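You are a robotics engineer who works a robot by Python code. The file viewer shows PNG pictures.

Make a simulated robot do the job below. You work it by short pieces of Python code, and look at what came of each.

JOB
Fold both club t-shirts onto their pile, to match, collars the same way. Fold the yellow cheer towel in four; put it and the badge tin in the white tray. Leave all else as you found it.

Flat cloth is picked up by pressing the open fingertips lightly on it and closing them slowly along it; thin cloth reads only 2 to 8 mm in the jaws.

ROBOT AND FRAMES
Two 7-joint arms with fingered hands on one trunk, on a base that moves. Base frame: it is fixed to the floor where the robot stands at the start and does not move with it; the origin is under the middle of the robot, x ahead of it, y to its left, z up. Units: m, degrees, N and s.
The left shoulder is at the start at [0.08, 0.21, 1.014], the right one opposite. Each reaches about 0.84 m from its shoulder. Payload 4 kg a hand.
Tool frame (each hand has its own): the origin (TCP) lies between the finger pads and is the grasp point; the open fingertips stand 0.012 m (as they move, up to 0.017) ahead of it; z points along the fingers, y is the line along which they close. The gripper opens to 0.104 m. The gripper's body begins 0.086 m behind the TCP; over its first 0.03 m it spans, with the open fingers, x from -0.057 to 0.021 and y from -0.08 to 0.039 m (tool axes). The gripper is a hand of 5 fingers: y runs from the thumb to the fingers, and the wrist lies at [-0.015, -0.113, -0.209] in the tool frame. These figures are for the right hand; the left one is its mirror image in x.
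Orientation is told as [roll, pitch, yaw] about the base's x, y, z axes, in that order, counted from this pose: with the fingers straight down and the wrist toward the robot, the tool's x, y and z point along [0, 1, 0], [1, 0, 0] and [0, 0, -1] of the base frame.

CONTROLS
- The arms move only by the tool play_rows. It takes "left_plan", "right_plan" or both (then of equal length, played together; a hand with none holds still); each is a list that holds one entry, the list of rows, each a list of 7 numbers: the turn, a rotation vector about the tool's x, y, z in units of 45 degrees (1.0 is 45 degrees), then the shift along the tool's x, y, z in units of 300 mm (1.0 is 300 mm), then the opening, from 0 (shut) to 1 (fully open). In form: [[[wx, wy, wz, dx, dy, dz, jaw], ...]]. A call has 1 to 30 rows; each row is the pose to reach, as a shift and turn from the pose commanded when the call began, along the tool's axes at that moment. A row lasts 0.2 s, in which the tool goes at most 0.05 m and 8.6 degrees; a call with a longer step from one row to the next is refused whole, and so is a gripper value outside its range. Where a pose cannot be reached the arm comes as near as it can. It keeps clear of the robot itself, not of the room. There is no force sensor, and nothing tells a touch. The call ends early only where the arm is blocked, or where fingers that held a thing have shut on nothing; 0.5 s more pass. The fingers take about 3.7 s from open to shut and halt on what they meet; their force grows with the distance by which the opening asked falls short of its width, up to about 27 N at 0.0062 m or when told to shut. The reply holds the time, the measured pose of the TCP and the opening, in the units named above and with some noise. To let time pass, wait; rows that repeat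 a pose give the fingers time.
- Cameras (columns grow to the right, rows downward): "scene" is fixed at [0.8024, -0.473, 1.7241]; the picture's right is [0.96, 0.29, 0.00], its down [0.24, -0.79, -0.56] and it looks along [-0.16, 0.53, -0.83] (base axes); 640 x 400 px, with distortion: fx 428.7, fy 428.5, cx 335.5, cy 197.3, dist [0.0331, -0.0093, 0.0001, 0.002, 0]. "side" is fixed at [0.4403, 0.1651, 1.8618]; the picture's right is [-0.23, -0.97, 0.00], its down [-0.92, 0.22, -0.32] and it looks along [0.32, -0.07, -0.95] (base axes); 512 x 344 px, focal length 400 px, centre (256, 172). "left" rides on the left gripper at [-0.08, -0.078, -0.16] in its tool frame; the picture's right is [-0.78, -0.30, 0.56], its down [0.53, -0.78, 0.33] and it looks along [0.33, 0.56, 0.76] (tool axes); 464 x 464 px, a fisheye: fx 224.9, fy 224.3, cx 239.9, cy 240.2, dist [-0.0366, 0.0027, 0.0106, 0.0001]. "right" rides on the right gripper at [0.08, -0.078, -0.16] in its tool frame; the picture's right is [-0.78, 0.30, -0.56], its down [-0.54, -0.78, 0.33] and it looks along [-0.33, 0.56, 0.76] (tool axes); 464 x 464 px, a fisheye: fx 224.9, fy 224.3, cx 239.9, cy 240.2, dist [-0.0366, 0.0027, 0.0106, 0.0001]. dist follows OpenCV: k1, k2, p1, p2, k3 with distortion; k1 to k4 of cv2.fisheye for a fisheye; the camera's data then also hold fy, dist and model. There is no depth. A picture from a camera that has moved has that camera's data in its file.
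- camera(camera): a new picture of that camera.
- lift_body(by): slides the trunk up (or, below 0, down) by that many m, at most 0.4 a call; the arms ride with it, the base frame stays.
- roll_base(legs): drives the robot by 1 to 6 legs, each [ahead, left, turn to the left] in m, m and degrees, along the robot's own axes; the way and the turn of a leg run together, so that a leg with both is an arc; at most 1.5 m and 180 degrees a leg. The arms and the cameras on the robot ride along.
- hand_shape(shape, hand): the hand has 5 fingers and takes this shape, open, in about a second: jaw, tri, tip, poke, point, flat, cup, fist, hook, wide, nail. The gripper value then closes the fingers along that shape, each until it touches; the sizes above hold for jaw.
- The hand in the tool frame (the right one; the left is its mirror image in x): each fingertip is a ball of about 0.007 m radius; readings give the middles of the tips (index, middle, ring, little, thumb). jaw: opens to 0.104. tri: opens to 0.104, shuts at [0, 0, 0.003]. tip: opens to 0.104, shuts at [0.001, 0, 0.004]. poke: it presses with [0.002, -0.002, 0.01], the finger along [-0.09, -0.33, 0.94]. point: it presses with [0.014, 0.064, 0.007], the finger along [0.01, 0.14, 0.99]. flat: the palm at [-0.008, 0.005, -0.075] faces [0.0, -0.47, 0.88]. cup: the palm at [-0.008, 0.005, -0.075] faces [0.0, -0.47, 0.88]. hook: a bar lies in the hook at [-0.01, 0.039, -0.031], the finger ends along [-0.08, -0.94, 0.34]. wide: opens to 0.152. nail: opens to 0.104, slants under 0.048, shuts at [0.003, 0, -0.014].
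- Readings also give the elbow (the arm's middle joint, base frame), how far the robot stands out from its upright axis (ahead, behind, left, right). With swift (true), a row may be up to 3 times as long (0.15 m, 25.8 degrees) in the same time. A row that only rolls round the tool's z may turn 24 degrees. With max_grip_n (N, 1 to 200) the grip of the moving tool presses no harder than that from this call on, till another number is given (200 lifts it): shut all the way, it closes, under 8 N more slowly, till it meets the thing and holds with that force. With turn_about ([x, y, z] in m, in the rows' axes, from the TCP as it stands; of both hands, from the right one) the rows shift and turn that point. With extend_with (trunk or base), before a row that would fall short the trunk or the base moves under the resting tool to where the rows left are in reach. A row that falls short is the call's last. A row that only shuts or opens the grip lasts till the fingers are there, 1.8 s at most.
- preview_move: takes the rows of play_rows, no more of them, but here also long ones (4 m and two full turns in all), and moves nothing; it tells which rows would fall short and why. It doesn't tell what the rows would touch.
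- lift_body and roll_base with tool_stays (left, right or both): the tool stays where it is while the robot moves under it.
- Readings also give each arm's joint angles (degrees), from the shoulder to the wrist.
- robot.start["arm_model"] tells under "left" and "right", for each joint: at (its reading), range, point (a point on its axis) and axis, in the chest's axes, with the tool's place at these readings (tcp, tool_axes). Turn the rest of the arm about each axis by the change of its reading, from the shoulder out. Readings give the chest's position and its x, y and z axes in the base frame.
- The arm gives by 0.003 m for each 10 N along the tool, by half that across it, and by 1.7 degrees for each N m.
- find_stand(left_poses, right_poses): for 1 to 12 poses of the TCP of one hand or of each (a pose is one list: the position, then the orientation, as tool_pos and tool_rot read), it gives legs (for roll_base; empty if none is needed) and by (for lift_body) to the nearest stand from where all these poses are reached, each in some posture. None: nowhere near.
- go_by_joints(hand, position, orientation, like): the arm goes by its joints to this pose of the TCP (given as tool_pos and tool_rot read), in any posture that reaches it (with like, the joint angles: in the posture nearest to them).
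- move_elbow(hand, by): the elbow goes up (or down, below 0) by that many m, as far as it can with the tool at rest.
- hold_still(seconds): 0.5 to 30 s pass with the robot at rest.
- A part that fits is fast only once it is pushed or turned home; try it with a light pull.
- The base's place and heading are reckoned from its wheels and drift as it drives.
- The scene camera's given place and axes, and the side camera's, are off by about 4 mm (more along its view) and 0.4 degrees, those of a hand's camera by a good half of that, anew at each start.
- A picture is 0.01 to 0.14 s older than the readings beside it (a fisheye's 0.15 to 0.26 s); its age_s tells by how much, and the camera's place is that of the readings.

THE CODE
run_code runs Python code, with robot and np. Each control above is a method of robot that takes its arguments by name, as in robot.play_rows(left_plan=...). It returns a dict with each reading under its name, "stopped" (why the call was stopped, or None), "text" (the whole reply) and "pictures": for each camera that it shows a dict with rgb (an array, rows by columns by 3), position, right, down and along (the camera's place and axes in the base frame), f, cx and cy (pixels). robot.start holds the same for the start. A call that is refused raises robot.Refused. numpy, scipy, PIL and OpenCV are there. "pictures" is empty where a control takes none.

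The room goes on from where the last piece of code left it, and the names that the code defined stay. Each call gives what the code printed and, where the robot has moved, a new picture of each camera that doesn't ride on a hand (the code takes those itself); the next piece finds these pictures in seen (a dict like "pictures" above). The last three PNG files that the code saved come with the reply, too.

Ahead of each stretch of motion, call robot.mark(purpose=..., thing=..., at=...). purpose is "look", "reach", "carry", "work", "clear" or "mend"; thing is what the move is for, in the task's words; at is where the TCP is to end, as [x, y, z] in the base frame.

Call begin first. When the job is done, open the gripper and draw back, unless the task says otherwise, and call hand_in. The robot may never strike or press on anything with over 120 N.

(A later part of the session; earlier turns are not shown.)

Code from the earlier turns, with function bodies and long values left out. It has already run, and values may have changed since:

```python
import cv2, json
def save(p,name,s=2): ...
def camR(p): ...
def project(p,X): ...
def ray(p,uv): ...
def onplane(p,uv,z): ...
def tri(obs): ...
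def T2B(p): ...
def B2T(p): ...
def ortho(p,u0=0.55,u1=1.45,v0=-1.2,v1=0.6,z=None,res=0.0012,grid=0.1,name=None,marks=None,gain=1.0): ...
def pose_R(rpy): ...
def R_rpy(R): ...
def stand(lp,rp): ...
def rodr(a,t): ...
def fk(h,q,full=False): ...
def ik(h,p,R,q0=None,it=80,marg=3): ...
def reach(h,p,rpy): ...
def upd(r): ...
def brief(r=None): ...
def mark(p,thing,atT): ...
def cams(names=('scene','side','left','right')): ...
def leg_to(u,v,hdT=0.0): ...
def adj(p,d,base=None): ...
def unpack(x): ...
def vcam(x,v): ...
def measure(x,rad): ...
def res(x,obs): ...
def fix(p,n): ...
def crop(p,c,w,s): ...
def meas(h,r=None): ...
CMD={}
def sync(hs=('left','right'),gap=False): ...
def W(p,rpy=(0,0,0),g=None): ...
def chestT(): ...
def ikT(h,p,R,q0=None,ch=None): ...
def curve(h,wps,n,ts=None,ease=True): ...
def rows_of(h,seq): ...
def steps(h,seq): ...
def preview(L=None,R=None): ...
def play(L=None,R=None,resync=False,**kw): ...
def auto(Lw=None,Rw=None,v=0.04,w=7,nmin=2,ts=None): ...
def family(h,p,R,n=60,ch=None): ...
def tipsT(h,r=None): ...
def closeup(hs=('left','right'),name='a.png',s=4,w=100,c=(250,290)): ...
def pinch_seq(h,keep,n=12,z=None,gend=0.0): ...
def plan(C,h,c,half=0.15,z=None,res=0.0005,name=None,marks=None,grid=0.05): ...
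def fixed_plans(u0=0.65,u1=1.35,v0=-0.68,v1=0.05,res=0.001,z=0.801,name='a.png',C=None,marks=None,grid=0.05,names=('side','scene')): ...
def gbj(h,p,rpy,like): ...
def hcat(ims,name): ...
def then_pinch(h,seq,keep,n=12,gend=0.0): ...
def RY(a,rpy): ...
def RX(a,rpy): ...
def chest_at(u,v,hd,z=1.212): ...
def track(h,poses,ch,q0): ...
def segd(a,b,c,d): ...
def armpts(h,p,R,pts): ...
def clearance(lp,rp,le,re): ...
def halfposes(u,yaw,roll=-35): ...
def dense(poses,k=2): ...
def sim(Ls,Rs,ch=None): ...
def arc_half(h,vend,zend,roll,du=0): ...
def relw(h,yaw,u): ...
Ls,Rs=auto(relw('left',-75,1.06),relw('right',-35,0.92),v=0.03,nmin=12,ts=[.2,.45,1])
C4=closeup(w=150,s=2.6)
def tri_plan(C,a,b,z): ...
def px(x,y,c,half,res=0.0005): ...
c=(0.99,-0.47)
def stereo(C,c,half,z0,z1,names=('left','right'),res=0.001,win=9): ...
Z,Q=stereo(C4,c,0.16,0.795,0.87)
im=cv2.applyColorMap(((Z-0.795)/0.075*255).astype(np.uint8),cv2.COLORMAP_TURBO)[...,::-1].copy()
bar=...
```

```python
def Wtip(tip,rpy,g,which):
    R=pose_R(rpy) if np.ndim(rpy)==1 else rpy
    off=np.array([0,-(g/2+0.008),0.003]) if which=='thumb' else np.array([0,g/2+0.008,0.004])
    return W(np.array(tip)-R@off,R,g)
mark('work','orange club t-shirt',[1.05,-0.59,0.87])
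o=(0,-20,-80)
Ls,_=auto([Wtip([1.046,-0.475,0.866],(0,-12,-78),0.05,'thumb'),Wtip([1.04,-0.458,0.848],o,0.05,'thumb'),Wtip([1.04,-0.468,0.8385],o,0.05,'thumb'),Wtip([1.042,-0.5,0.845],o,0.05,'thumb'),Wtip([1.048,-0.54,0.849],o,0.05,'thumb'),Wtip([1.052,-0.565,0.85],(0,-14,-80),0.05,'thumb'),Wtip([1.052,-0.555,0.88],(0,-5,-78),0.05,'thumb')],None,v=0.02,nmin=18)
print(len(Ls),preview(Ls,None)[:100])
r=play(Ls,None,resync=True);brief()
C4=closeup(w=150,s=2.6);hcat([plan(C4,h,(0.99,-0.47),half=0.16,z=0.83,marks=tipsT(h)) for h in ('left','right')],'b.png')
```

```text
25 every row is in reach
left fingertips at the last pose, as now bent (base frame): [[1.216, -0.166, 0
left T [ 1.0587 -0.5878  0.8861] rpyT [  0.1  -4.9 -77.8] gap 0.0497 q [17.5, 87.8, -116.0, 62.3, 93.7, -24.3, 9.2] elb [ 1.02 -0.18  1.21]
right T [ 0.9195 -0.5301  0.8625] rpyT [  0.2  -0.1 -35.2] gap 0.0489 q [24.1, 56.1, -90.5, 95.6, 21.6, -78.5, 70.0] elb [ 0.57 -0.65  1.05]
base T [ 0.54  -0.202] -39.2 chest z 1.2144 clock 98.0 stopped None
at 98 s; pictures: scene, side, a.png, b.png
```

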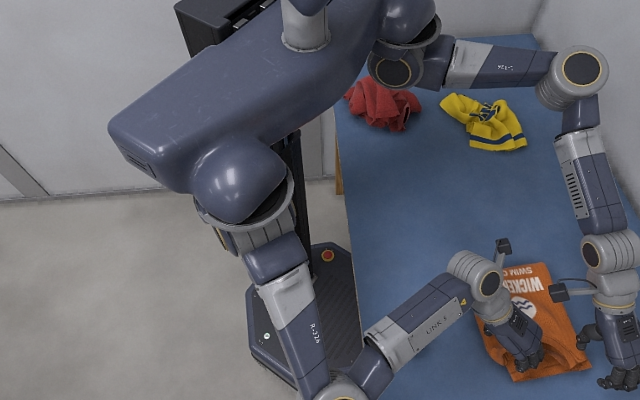

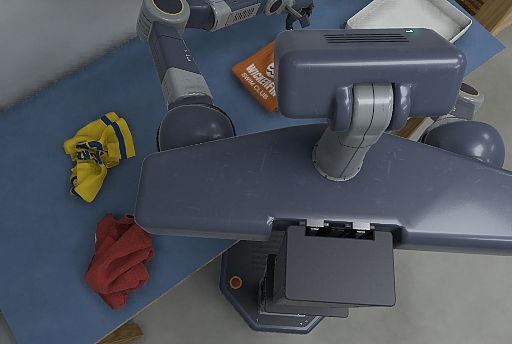

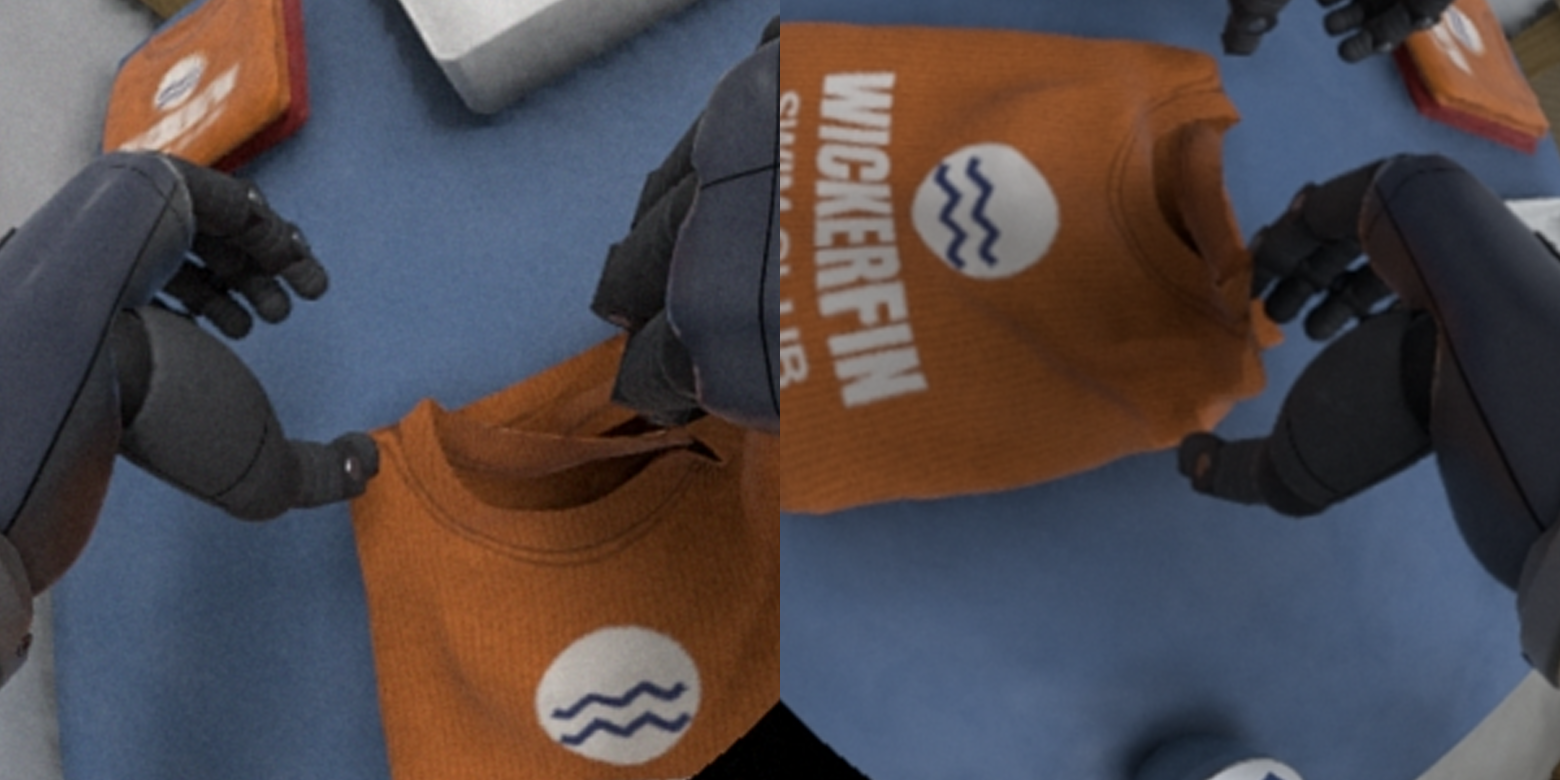

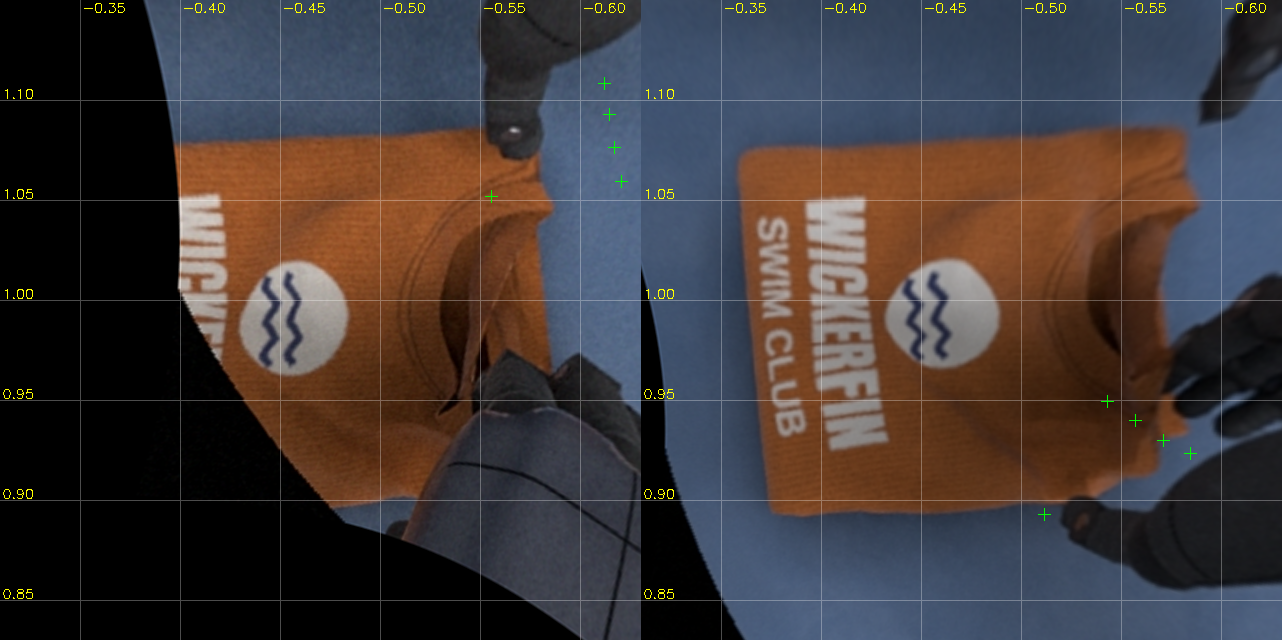

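```python
def lean(h,rpy,a):
    R=pose_R(rpy);return R@rodr([0,1,0],np.radians(a if h=='right' else -a))
print(lean('right',(0,0,0),10)[:,2],lean('left',(0,0,0),10)[:,2])
for yl,yr,al,ar in ((-80,-70,0,10),(-80,-60,0,10),(-70,-70,5,10),(-70,-60,0,8),(-70,-60,5,10),(-80,-50,0,5),(-90,-70,5,15),(-65,-65,0,8),(-70,-45,0,0)):
    Ls,Rs=auto([W([1.063,-0.545,0.825],lean('left',(0,10,yl),al))],[W([0.935,-0.545,0.825],lean('right',(0,10,yr),ar))],nmin=8)
    cl=Ls[-1][0]+Ls[-1][1]@[-0.08,-0.078,-0.16];cr=Rs[-1][0]+Rs[-1][1]@[0.08,-0.078,-0.16]
    print(yl,yr,al,ar,np.linalg.norm(cl-cr).round(3),preview(Ls,Rs).split('left fingertips')[0][:260])
```

```text
[ 0.          0.17364818 -0.98480775] [ 0.         -0.17364818 -0.98480775]
-80 -70 0 10 0.031 every row is in reach

-80 -60 0 10 0.039 every row is in reach

-70 -70 5 10 0.043 every row is in reach

-70 -60 0 8 0.053 every row is in reach

-70 -60 5 10 0.053 every row is in reach

-80 -50 0 5 0.05 every row is in reach

-90 -70 5 15 0.046 every row is in reach

-65 -65 0 8 0.057 every row is in reach

-70 -45 0 0 0.074 every row is in reach
at 98 s; pictures: scene, side
```

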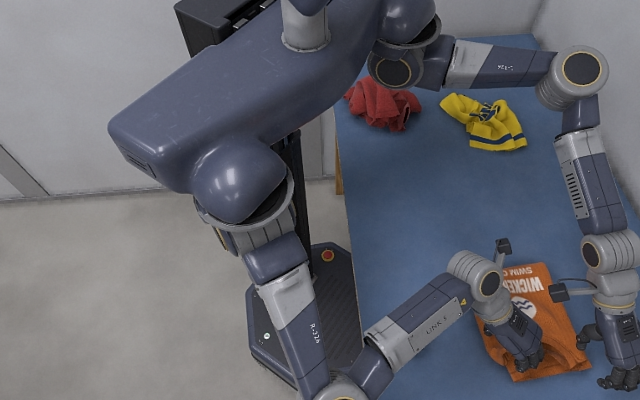

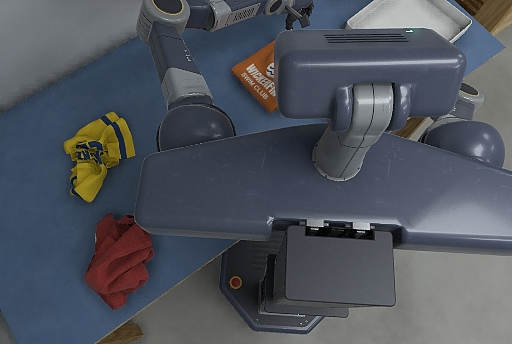

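```python
def handcaps(h,p,R):
    s=np.array([1 if h=='right' else -1,1,1]);f=lambda v:p+R@(np.array(v)*s)
    cam=f([0.083,-0.084,-0.168])
    return [(cam,cam,0.026),(f([0.0,-0.095,-0.185]),cam,0.008),(f([-0.017,0.005,-0.078]),f([-0.015,-0.06,-0.14]),0.04),(f([-0.015,-0.06,-0.14]),f([-0.015,-0.113,-0.209]),0.038),(f([-0.015,-0.13,-0.25]),f([-0.015,-0.113,-0.209]),0.048),(f([-0.015,0.03,-0.06]),f([-0.01,0,0]),0.025)]
def hclear(a,b): return min(segd(x[0],x[1],y[0],y[1])-x[2]-y[2] for x in handcaps('left',a[0],a[1]) for y in handcaps('right',b[0],b[1]))
print('pinch1',hclear(W([1.0585,-0.133,0.8139],(0,-3,-78)),W([0.927,-0.129,0.8138],(0,-1,-38))))
out=[]
for yl in range(-120,-49,10):
  for yr in range(-80,-29,10):
    for al,ar in ((0,0),(0,12),(6,12),(12,12)):
        c_=hclear(W([1.066,-0.545,0.825],lean('left',(0,10,yl),al)),W([0.935,-0.545,0.825],lean('right',(0,10,yr),ar)))
        if c_>0.012: out.append((max(abs(yl+90),abs(yr+90))+0.3*(abs(yl+90)+abs(yr+90))+0.3*(al+ar),yl,yr,al,ar,round(float(c_),3)))
for o in sorted(out)[:14]:print(o)
```

```text
pinch1 0.017339357679999678
(36.2, -110, -80, 12, 12, 0.017)
(36.2, -100, -70, 12, 12, 0.017)
(39.2, -110, -70, 12, 12, 0.027)
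(46.2, -90, -60, 12, 12, 0.02)
(47.4, -120, -80, 6, 12, 0.015)
(48.6, -120, -70, 0, 12, 0.014)
(49.2, -120, -80, 12, 12, 0.028)
(49.2, -100, -60, 12, 12, 0.028)
(49.2, -80, -60, 12, 12, 0.015)
(50.4, -120, -70, 6, 12, 0.024)
(50.4, -110, -60, 6, 12, 0.022)
(51.6, -120, -60, 0, 12, 0.023)
(51.6, -60, -60, 0, 12, 0.014)
(52.2, -120, -70, 12, 12, 0.039)
at 98 s; pictures: none, as the robot has not moved
```

```python
for yl,yr,ar in ((-80,-42,10),(-78,-45,12),(-75,-50,12),(-72,-48,12),(-80,-50,15),(-75,-40,5)):
    o=[]
    for g,pt in ((0.07,7),(0.015,14)):
        a=Wtip([1.058,-0.528,0.818],lean('left',(0,pt,yl),0),g,'thumb');b=Wtip([0.927,-0.533,0.818],lean('right',(0,pt,yr),ar),g,'thumb');o.append(round(float(hclear(a,b)),3))
    print(yl,yr,ar,o)
```

```text
-80 -42 10 [-0.003, -0.004]
-78 -45 12 [-0.004, -0.005]
-75 -50 12 [-0.004, -0.005]
-72 -48 12 [0.002, -0.0]
-80 -50 15 [-0.009, -0.01]
-75 -40 5 [0.009, 0.01]
at 98 s; pictures: none, as the robot has not moved
```

```python
out=[]
for yl in range(-85,-49,5):
  for yr in range(-75,-29,5):
    for al in (-6,0,5):
     for ar in (-8,0,8):
        c_=min(hclear(Wtip([1.06,-0.526,0.818],lean('left',(0,pt,yl),al),g,'thumb'),Wtip([0.927,-0.533,0.818],lean('right',(0,pt,yr),ar),g,'thumb')) for g,pt in ((0.07,7),(0.015,14)))
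        if c_>0.012: out.append((abs(yl+90)+abs(yr+90)+0.5*(abs(al)+abs(ar)),yl,yr,al,ar,round(float(c_),3)))
for o in sorted(out)[:14]:print(o)
```

```text
(62.5, -85, -35, 5, 0, 0.016)
(62.5, -80, -40, 5, 0, 0.015)
(62.5, -75, -45, 5, 0, 0.016)
(62.5, -70, -50, 5, 0, 0.016)
(62.5, -65, -55, 5, 0, 0.017)
(62.5, -60, -60, 5, 0, 0.015)
(67.5, -85, -30, 5, 0, 0.021)
(67.5, -80, -35, 5, 0, 0.019)
(67.5, -75, -40, 5, 0, 0.017)
(67.5, -70, -45, 5, 0, 0.017)
(67.5, -65, -50, 5, 0, 0.018)
(67.5, -60, -55, 5, 0, 0.019)
(69.0, -60, -55, 0, 8, 0.015)
(69.0, -55, -60, 0, 8, 0.012)
at 98 s; pictures: none, as the robot has not moved
```

```python
mark('reach','orange club t-shirt',[1.07,-0.567,0.815])
tL=np.array([1.058,-0.524,0.8145]);tR=np.array([0.928,-0.531,0.8135]);g=0.074
RL=lean('left',(0,4,-75),5);RR=lean('right',(0,4,-45),0)
Ls,Rs=auto([Wtip(tL+[0,0,0.05],RL,0.062,'thumb'),Wtip(tL+[0,0,0.025],RL,g,'thumb'),Wtip(tL,RL,g,'thumb')],[Wtip(tR+[-0.01,0.003,0.062],RR,0.062,'thumb'),Wtip(tR+[0,0,0.03],RR,g,'thumb'),Wtip(tR,RR,g,'thumb')],v=0.02,nmin=10,ts=[.35,.65,1])
print(min(hclear(a,b) for a,b in zip(Ls,Rs)),preview(Ls,Rs)[:30])
r=play(Ls,Rs);brief()
for h in ('left','right'): print((meas(h)[0]-CMD[h][0]).round(4),tipsT(h).round(4))
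C4=closeup(w=130,s=3)
```

```text
0.013274953205487657 every row is in reach
left fin
left T [ 1.0697 -0.5682  0.8164] rpyT [ -5.1   4.  -74.9] gap 0.0729 q [14.3, 77.6, -110.9, 47.3, 103.9, -33.5, -6.0] elb [ 1.01 -0.19  1.16]
right T [ 0.9596 -0.5627  0.8137] rpyT [  0.2   4.  -44.8] gap 0.0753 q [15.2, 55.5, -84.9, 75.8, 24.0, -73.7, 72.0] elb [ 0.6  -0.63  1.04]
base T [ 0.54  -0.202] -39.2 chest z 1.2121 clock 100.3 stopped None
[-0.0002 -0.0007  0.0021] [[ 1.075  -0.6121  0.8096]
 [ 1.0917 -0.6065  0.8081]
 [ 1.1079 -0.6032  0.8096]
 [ 1.1225 -0.599   0.8227]
 [ 1.0573 -0.5233  0.8162]]
[-0.0003  0.0002  0.0003] [[ 0.9948 -0.5892  0.8071]
 [ 0.9821 -0.6011  0.8059]
 [ 0.9706 -0.6137  0.8093]
 [ 0.9628 -0.6256  0.8241]
 [ 0.9279 -0.5313  0.8134]]
at 100 s; pictures: scene, side, a.png
```

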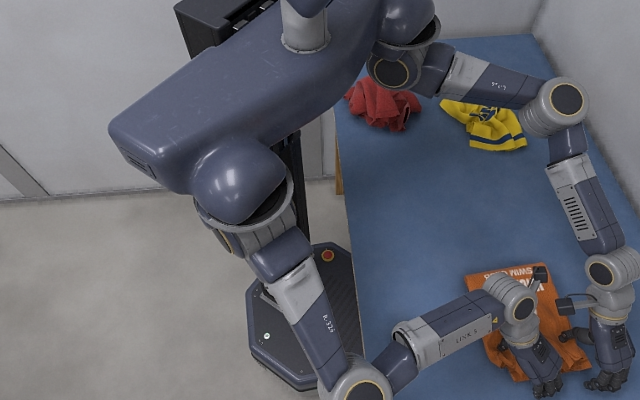

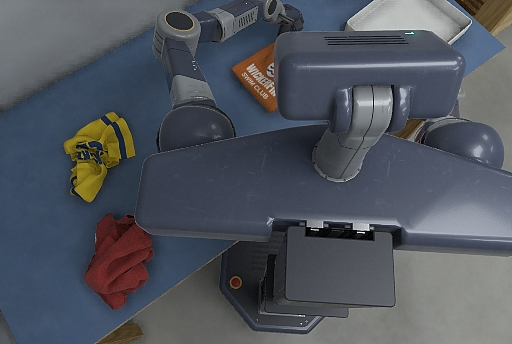

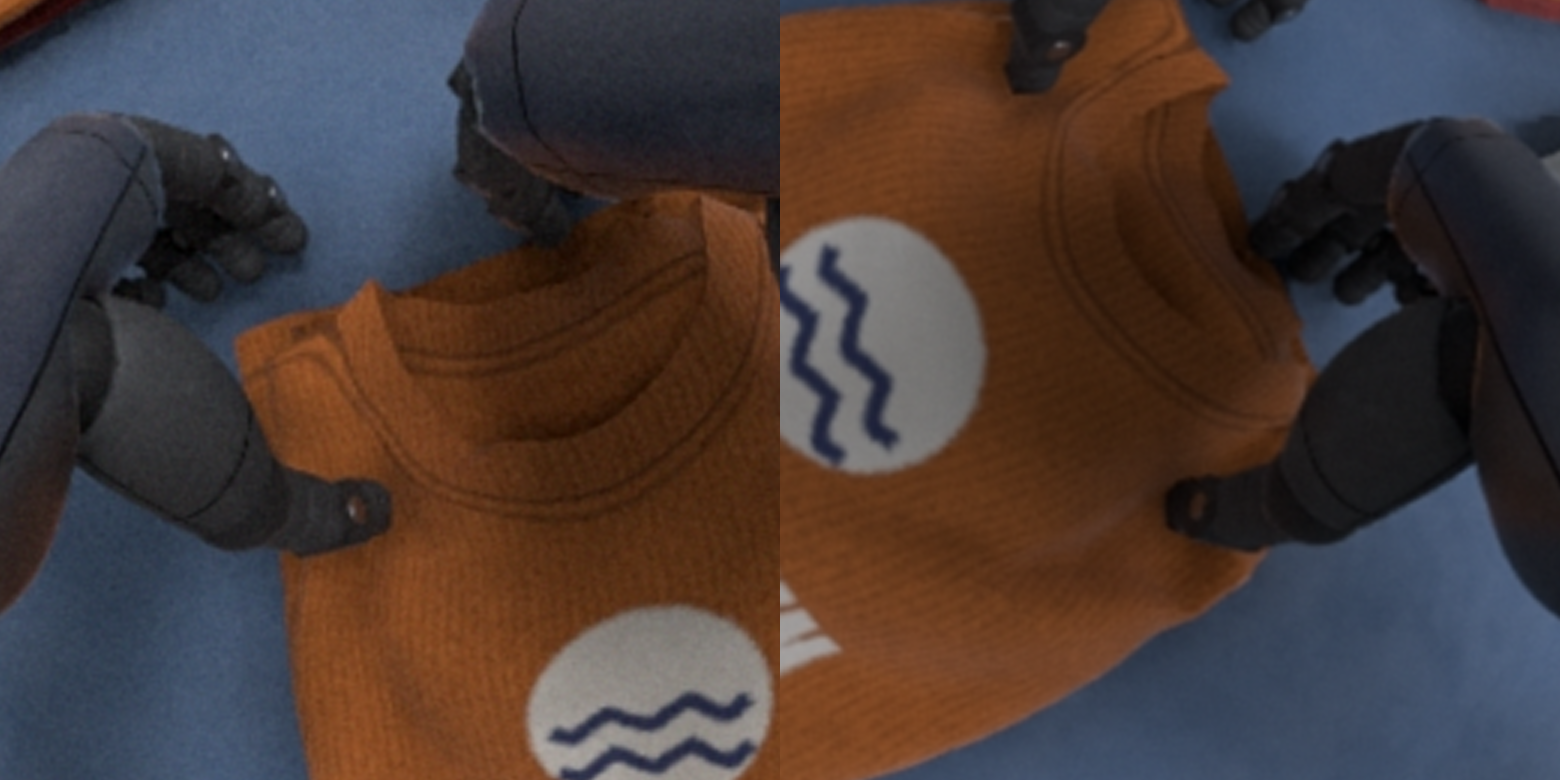

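```python
def stack_pinch(h,tip,yaw,ln,dh,g0,gstop,n=15):
    out=[]
    for i in range(1,n+1):
        gi=g0*(1-i/n);ge=max(gi,gstop);pt=np.degrees(np.arcsin(dh/(ge+0.016)))
        w=Wtip(tip,lean(h,(0,pt,yaw),ln),ge,'thumb');out.append((w[0],w[1],gi))
    return out+[out[-1]]
mark('work','orange club t-shirt',[1.062,-0.54,0.815])
Ls=stack_pinch('left',tL,-75,5,0.0072,0.074,0.018);Rs=stack_pinch('right',tR-[0,0,0.0018],-45,0,0.0046,0.074,0.018)
print(min(hclear(a,b) for a,b in zip(Ls,Rs)))
r=play(Ls,Rs);brief()
for h in ('left','right'): print((meas(h)[0]-CMD[h][0]).round(4),tipsT(h).round(4))
C4=closeup(w=130,s=3)
```

```text
0.018799393355200113
left T [ 1.0627 -0.5422  0.8161] rpyT [ -4.9  11.8 -74.9] gap 0.0135 q [13.7, 79.9, -113.3, 47.6, 105.5, -40.9, -4.2] elb [ 1.01 -0.2   1.17]
right T [ 0.9401 -0.5437  0.8132] rpyT [  0.2   7.6 -45. ] gap 0.014 q [16.1, 54.1, -84.5, 79.1, 25.9, -77.4, 71.7] elb [ 0.6  -0.63  1.03]
base T [ 0.54  -0.202] -39.2 chest z 1.2129 clock 104.5 stopped None
[ 0.     -0.0016  0.0023] [[ 1.0612 -0.5594  0.8102]
 [ 1.0772 -0.5536  0.8088]
 [ 1.0918 -0.5441  0.8118]
 [ 1.1067 -0.5447  0.822 ]
 [ 1.0595 -0.5415  0.8176]]
[-0.0001 -0.0005  0.0008] [[ 0.9562 -0.5508  0.8069]
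 [ 0.9423 -0.5616  0.8084]
 [ 0.9276 -0.5715  0.8123]
 [ 0.92   -0.5847  0.8229]
 [ 0.9421 -0.5406  0.8158]]
at 104 s; pictures: scene, side, a.png
```

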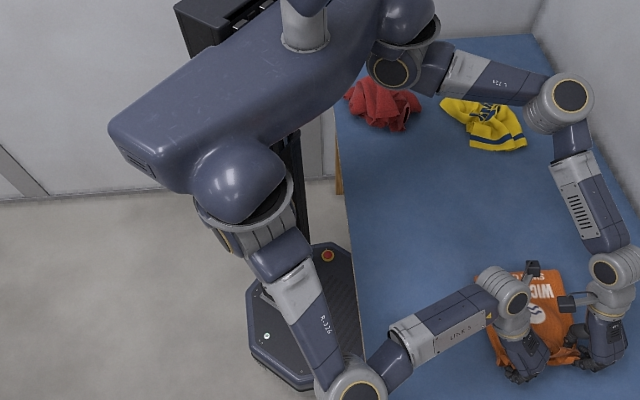

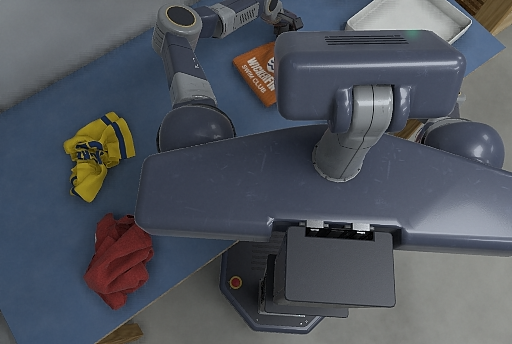

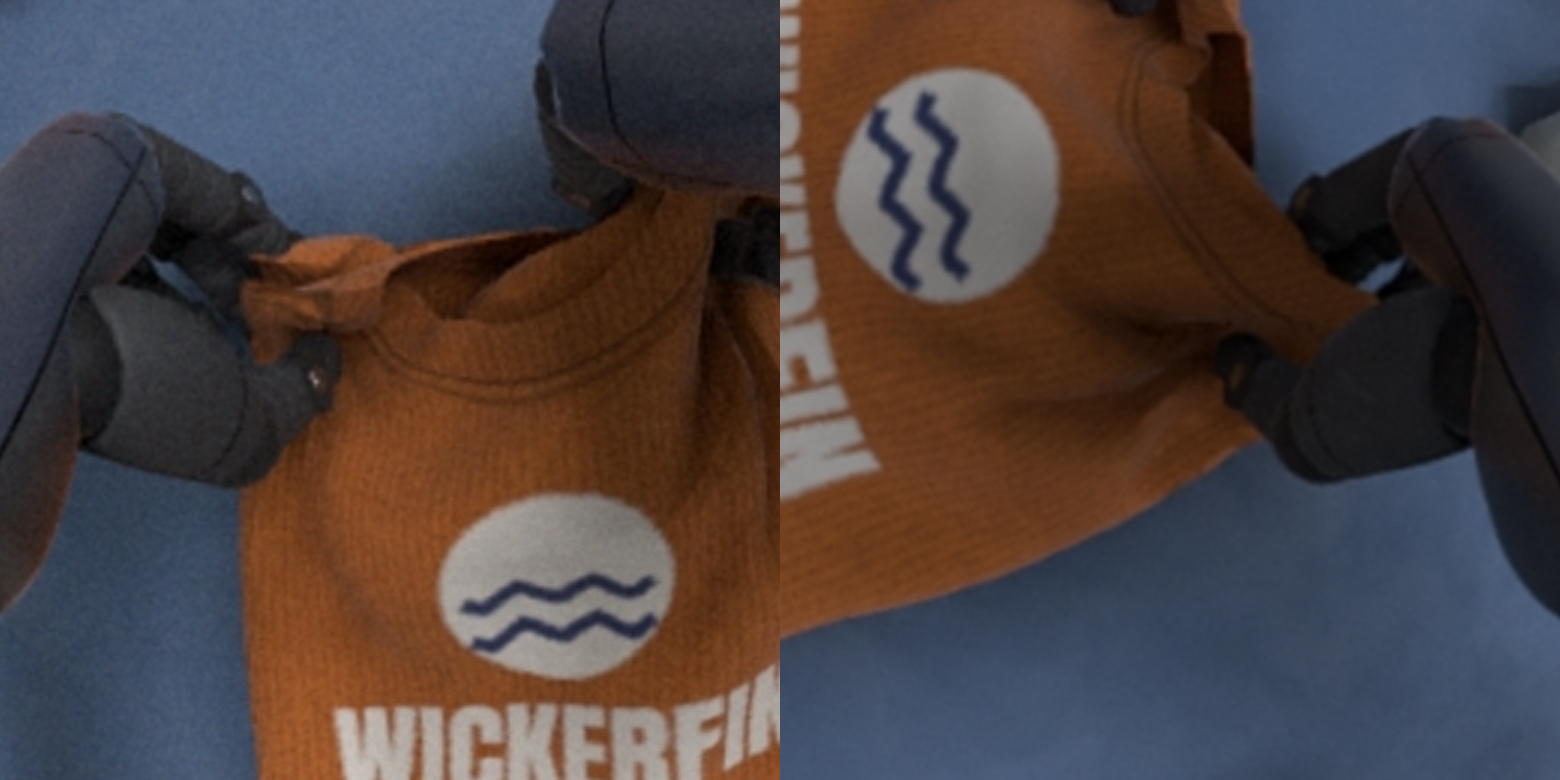

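```python
def moved(h,d,rx=0,R=None):
    p,R0,_=CMD[h];return W(p+np.array(d),rodr([1,0,0],np.radians(rx))@R0 if R is None else R)
mark('carry','orange club t-shirt',[1.18,-0.36,1.06])
path=[([0.002,0.01,0.04],0),([0.01,0.07,0.135],-4),([0.04,0.14,0.2],-8),([0.11,0.18,0.245],-10)]
Ls,Rs=auto([moved('left',np.array(d)+[0.004,0,0],a) for d,a in path],[moved('right',np.array(d)-[0.004,0,0],a) for d,a in path],v=0.03,nmin=14)
print(len(Ls),preview(Ls,Rs)[:30]);sim(Ls,Rs)
r=play(Ls,Rs);brief()
C4=cams();hcat([crop(C4['left'],(290,320),140,2.6),crop(C4['right'],(175,320),140,2.6)],'a.png');save(C4['scene'],'b.png')
```

```text
15 every row is in reach
left fin
left err 0.0002 margin 23 lowest elbow [ 1.02 -0.2   1.17] end q [ 52. 100. -94.  66. 122. -62. -26.] elb [ 1.02 -0.    1.27]
right err 0.0000 margin 5 lowest elbow [ 0.6  -0.63  1.04] end q [ -30.   87.  -69.   52.   36. -105.   74.] elb [ 0.77 -0.48  1.19]
clear 0.024
left T [ 1.1774 -0.3589  1.0574] rpyT [ -7.7   2.3 -75.4] gap 0.0113 q [53.1, 98.7, -90.9, 66.5, 119.2, -63.6, -24.9] elb [1.02 0.   1.26]
right T [ 1.045  -0.3629  1.0562] rpyT [ -7.1   0.9 -45.4] gap 0.0132 q [-29.8, 87.1, -69.7, 52.9, 37.0, -105.0, 74.5] elb [ 0.77 -0.48  1.19]
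base T [ 0.54  -0.202] -39.2 chest z 1.2126 clock 108.7 stopped None
at 109 s; pictures: scene, side, a.png, b.png
```

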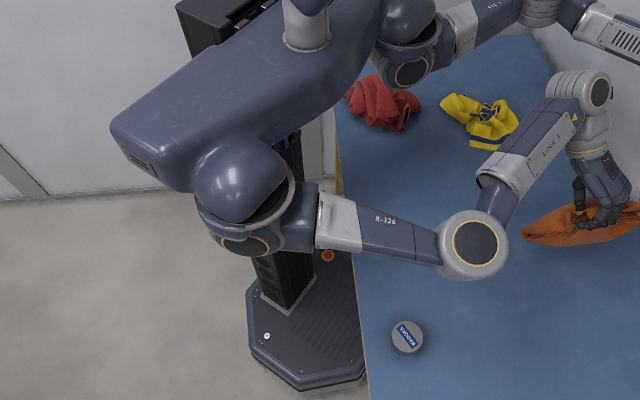

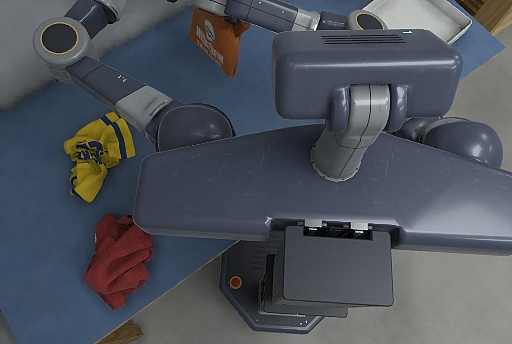

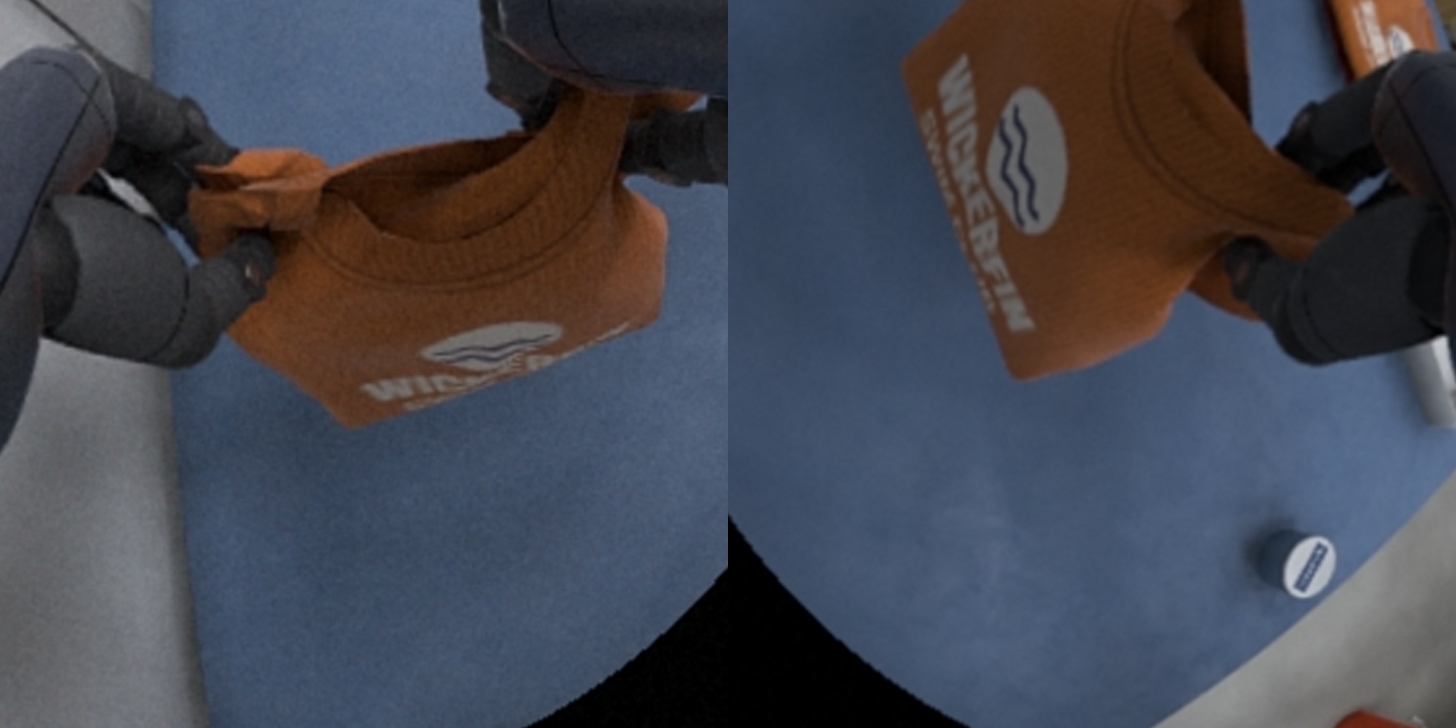

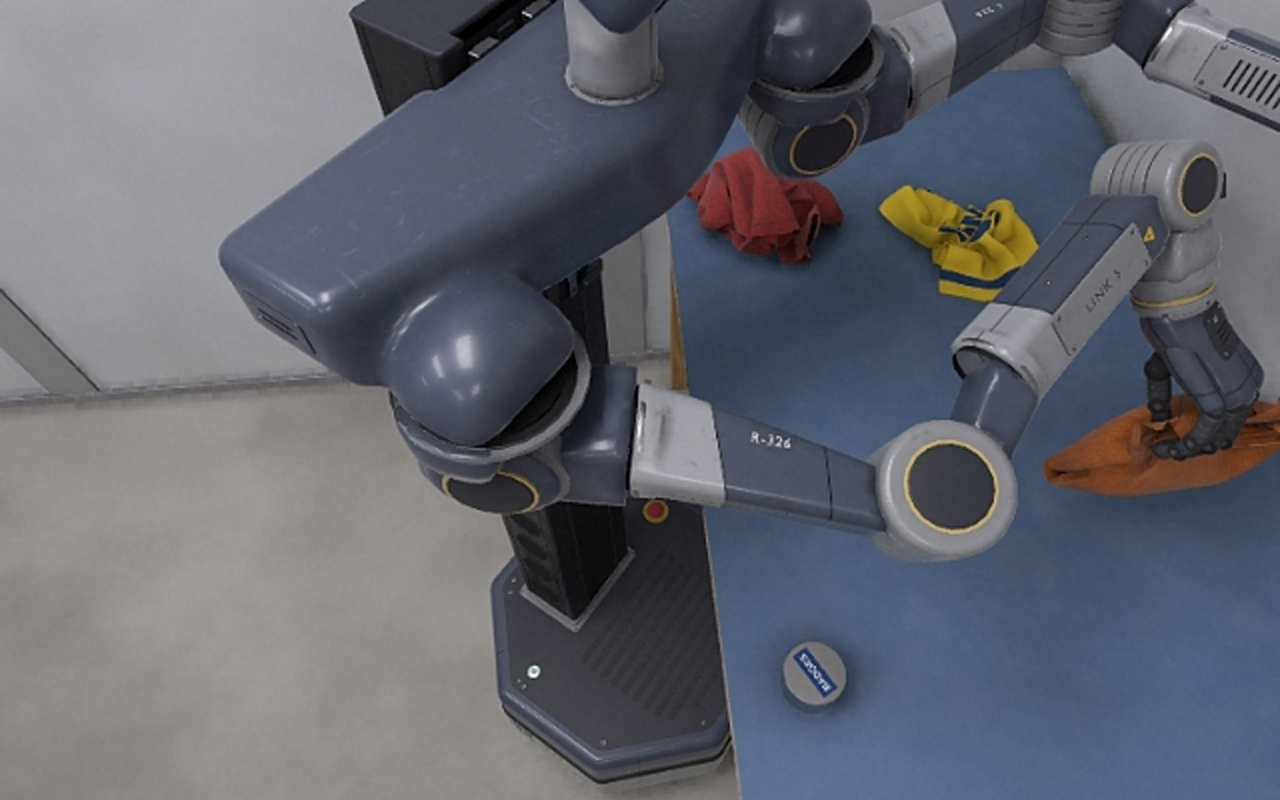

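```python
mark('carry','orange club t-shirt',[1.235,-0.87,1.057])
def roll(u,v,hd,stays=None):
    """roll the base; commanded poses ride along unless the tool stays"""
    c0,R0=chestT();lg=leg_to(u,v,hd);kw={'tool_stays':stays} if stays else {}
    r=upd(robot.roll_base(legs=[lg],**kw));sync();return r
r=roll(0.598,-0.712,-40);brief()
C4=cams(('left','right'));hcat([cv2.resize(C4[h]['rgb'],None,fx=1.7,fy=1.7,interpolation=cv2.INTER_CUBIC) for h in C4],'a.png')
hcat([plan(C4,h,(1.19,-0.91),half=0.18,z=0.826,marks=tipsT(h)) for h in ('left','right')],'b.png')
```

```text
left T [ 1.2295 -0.8904  1.0571] rpyT [ -7.7   2.4 -76.6] gap 0.0113 q [53.0, 95.2, -85.7, 66.4, 113.2, -66.6, -23.2] elb [ 1.08 -0.52  1.24]
right T [ 1.0977 -0.8923  1.0562] rpyT [ -7.1   1.  -46.7] gap 0.0132 q [-29.7, 87.1, -69.7, 52.8, 37.0, -104.9, 74.4] elb [ 0.82 -1.    1.19]
base T [ 0.599 -0.72 ] -40.0 chest z 1.213 clock 113.0 stopped None
at 113 s; pictures: scene, side, a.png, b.png
```

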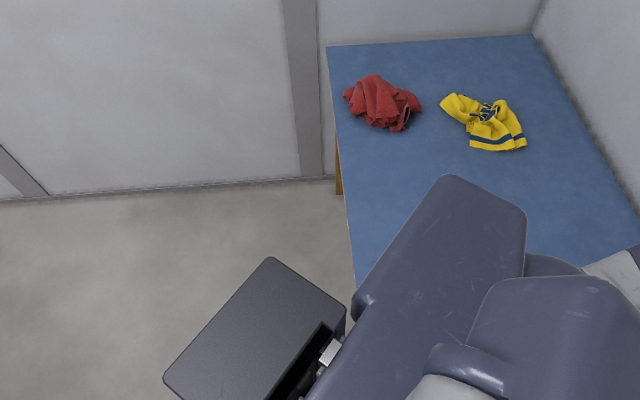

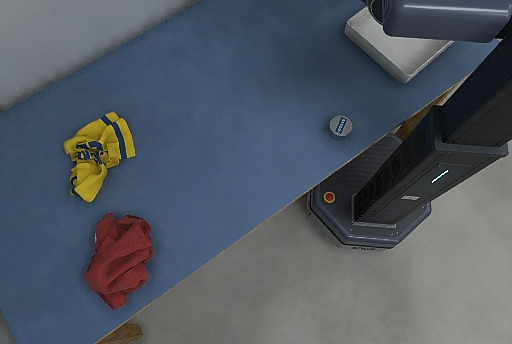

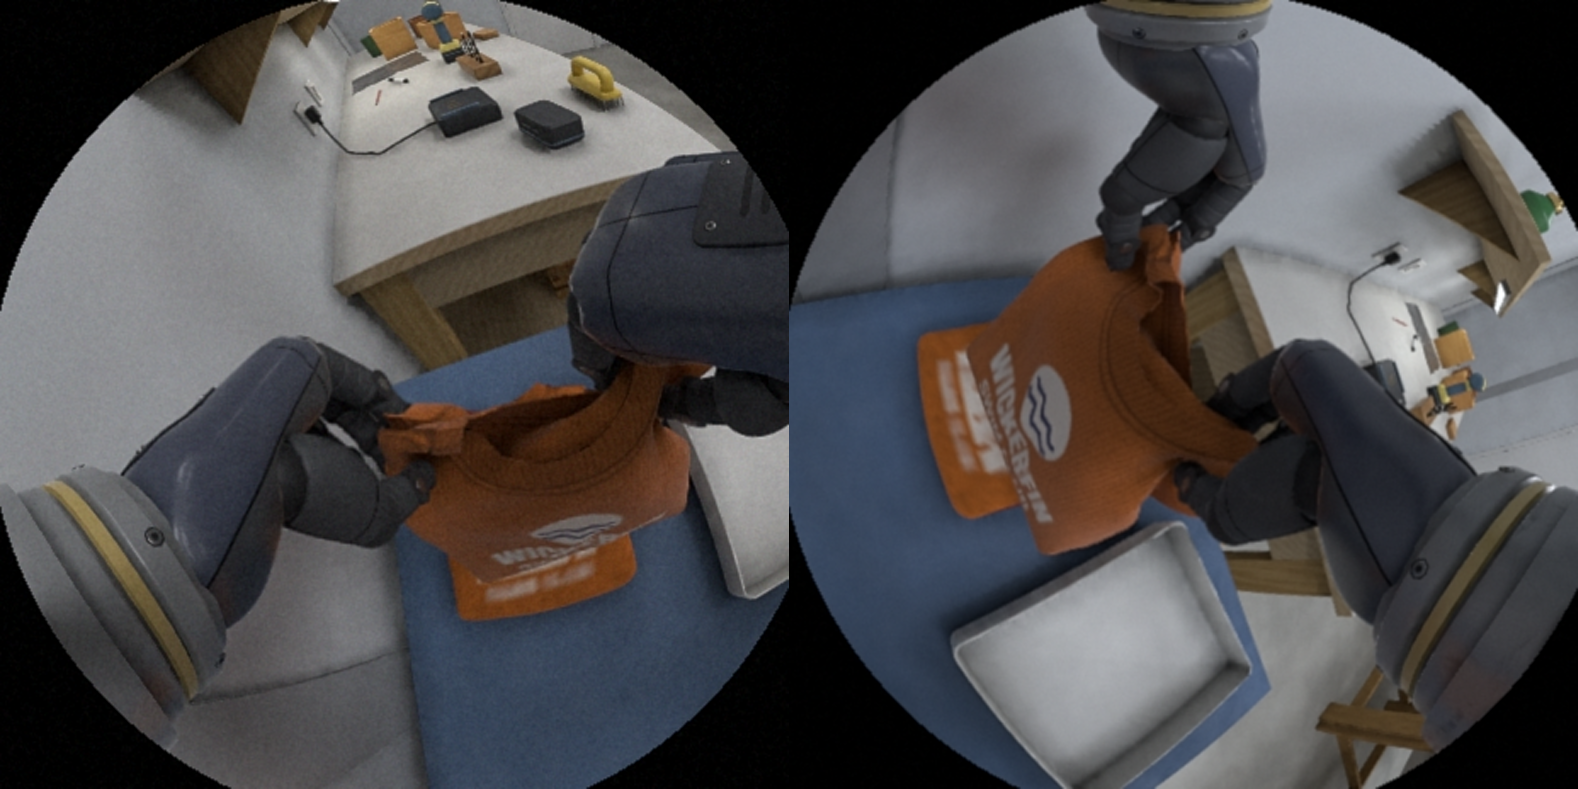

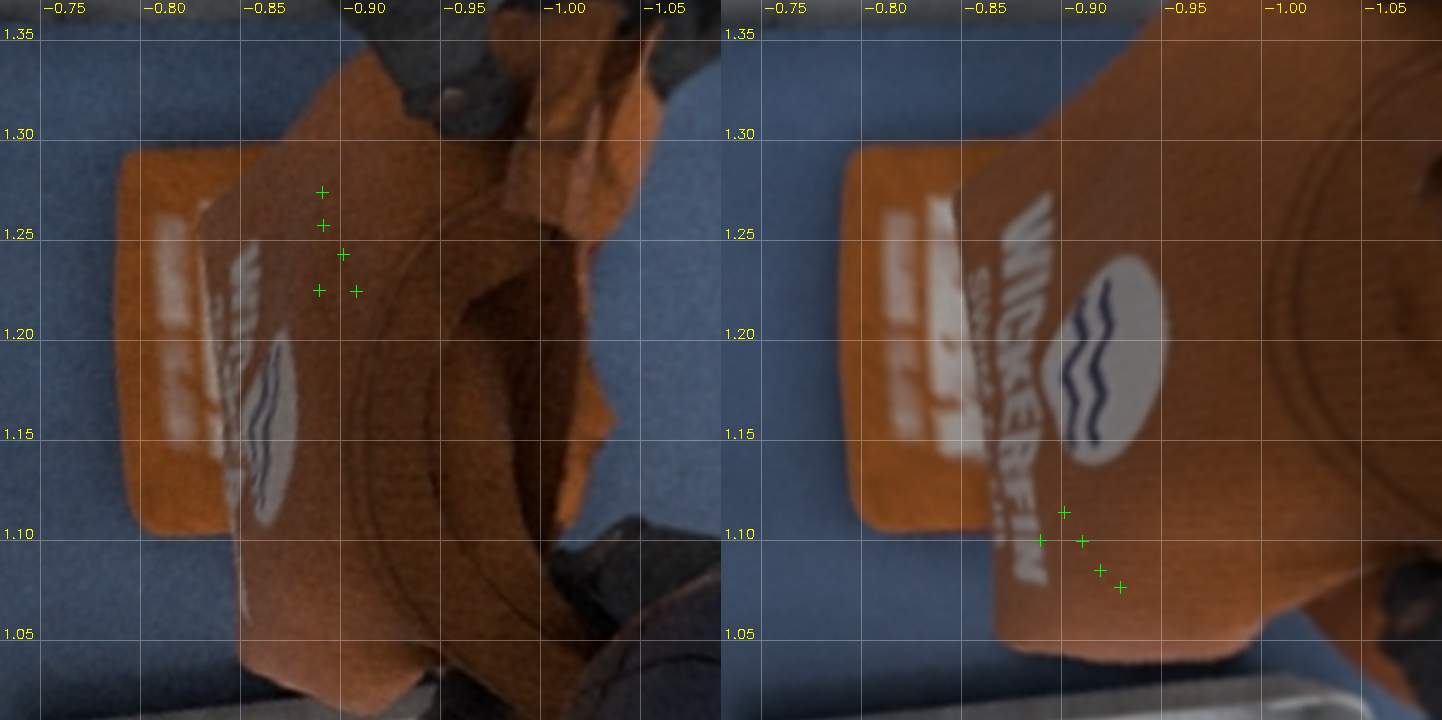

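```python
c=(1.19,-0.91)
for nm,a,b in (('far low',(201,212),(950-721,196)),('near low',(240,660),(997-721,648)),('pile far',(124,150),(848-721,148)),('pile near',(137,528),(860-721,524)),('text',(157,218),(884-721,212)),('logo',(272,428),(1105-721,360))):
    print(nm,tri_plan(C4,px(*a,c,0.18),px(*b,c,0.18),0.826))
```

```text
far low (array([ 1.2462, -0.8314,  0.8915]), array([0.1, 0.2]))
near low (array([ 1.0622, -0.8472,  0.9056]), array([0.5, 0.6]))
pile far (array([ 1.2914, -0.793 ,  0.8363]), array([0.1, 0.1]))
pile near (array([ 1.1081, -0.7991,  0.8398]), array([0.5, 0.5]))
text (array([ 1.2559, -0.8095,  0.8468]), array([0.3, 0.3]))
logo (array([ 1.1571, -0.8525,  1.0002]), array([1.4, 1.3]))
at 113 s; pictures: none, as the robot has not moved
```

```python
def laydown(h,du,v0,z0,vp,zp,rx,dyaw=0,rs=(0.985,0.98,1.0),zend=0.866):
    p,R,_=CMD[h];dv=p[1]-(CMD['left'][0][1]+CMD['right'][0][1])/2
    r0=np.hypot(v0-vp,z0-zp);a0=np.arctan2(vp-v0,z0-zp);a1=np.arccos((zend-zp)/r0);Rz=rodr([0,0,1],np.radians(dyaw))
    out=[W([p[0]+du,v0+dv,z0+0.018],Rz@R),W([p[0]+du,v0+dv-0.002,z0],Rz@R)]
    for f,k in zip((0.35,0.7,1),rs):
        a=a0+(a1-a0)*f;out.append(W([p[0]+du,vp-k*r0*np.sin(a)+dv,zp+k*r0*np.cos(a)],rodr([1,0,0],np.radians(rx*f))@Rz@R))
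    return out
for rx in (22,16,10,4):
    Lw=laydown('left',0.042,-0.85,1.012,-0.805,0.855,rx,1.5);Rw=laydown('right',0.042,-0.85,1.012,-0.805,0.855,rx,1.5)
    Ls,Rs=auto(Lw,Rw,v=0.02,nmin=16);t=preview(Ls,Rs);print(rx,len(Ls),t.split('left fing')[0][:200])
    if t.startswith('every'):break
sim(Ls,Rs);print([w[0].round(3) for w in Lw])
print('max u',max(max(c[0][0],c[1][0])+c[2] for s in Ls for c in handcaps('left',s[0],s[1])))
```

```text
22 19 every row is in reach

left err 0.0012 margin 3 lowest elbow [ 1.06 -0.75  1.16] end q [  8.  80. -97.   5. 106. -69. -39.] elb [ 1.06 -0.75  1.16]
right err 0.0003 margin 12 lowest elbow [ 0.78 -1.05  1.1 ] end q [-19.  69. -64.  38.  44. -70.  62.] elb [ 0.78 -1.05  1.1 ]
clear 0.027
[array([ 1.271, -0.849,  1.03 ]), array([ 1.271, -0.851,  1.012]), array([ 1.271, -0.909,  0.977]), array([ 1.271, -0.949,  0.922]), array([ 1.271, -0.967,  0.866])]
max u 1.3399286396822885
at 115 s; pictures: scene, side
```

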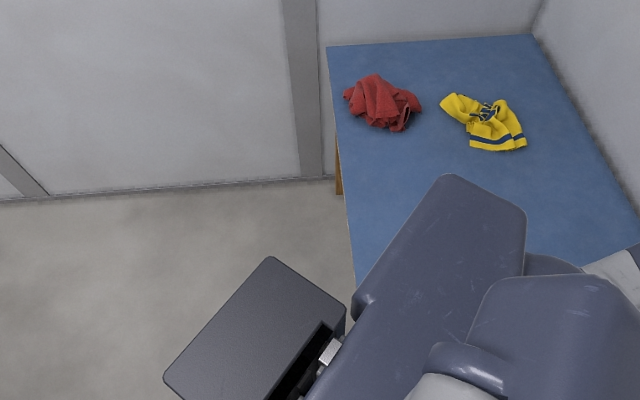

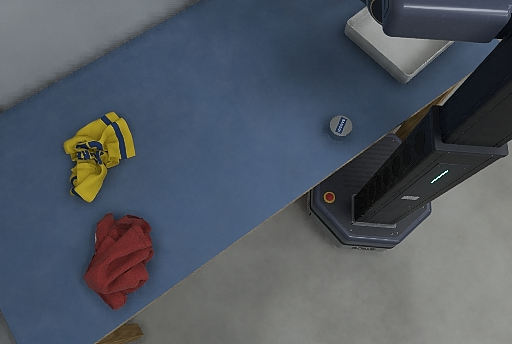

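```python
Lw=laydown('left',0.042,-0.85,1.012,-0.805,0.855,14,1.5);Rw=laydown('right',0.042,-0.85,1.012,-0.805,0.855,14,1.5)
Ls,Rs=auto(Lw,Rw,v=0.02,nmin=16)
mark('carry','orange club t-shirt',Ls[-1][0])
r=play(Ls,Rs);brief()
C4=cams(('left','right'));hcat([cv2.resize(C4[h]['rgb'],None,fx=1.7,fy=1.7,interpolation=cv2.INTER_CUBIC) for h in C4],'a.png')
hcat([plan(C4,h,(1.19,-0.91),half=0.18,z=0.86,marks=tipsT(h)) for h in ('left','right')],'b.png')
```

```text
left T [ 1.2713 -0.9669  0.8668] rpyT [ -4.3  15.9 -74.6] gap 0.0108 q [19.6, 79.2, -93.7, 21.4, 105.2, -63.1, -35.8] elb [ 1.08 -0.69  1.16]
right T [ 1.1398 -0.9686  0.8664] rpyT [  2.6  10.9 -44. ] gap 0.0127 q [-21.9, 69.5, -67.6, 37.8, 37.5, -72.4, 65.8] elb [ 0.78 -1.04  1.1 ]
base T [ 0.598 -0.72 ] -40.0 chest z 1.2136 clock 118.7 stopped None
at 119 s; pictures: scene, side, a.png, b.png
```

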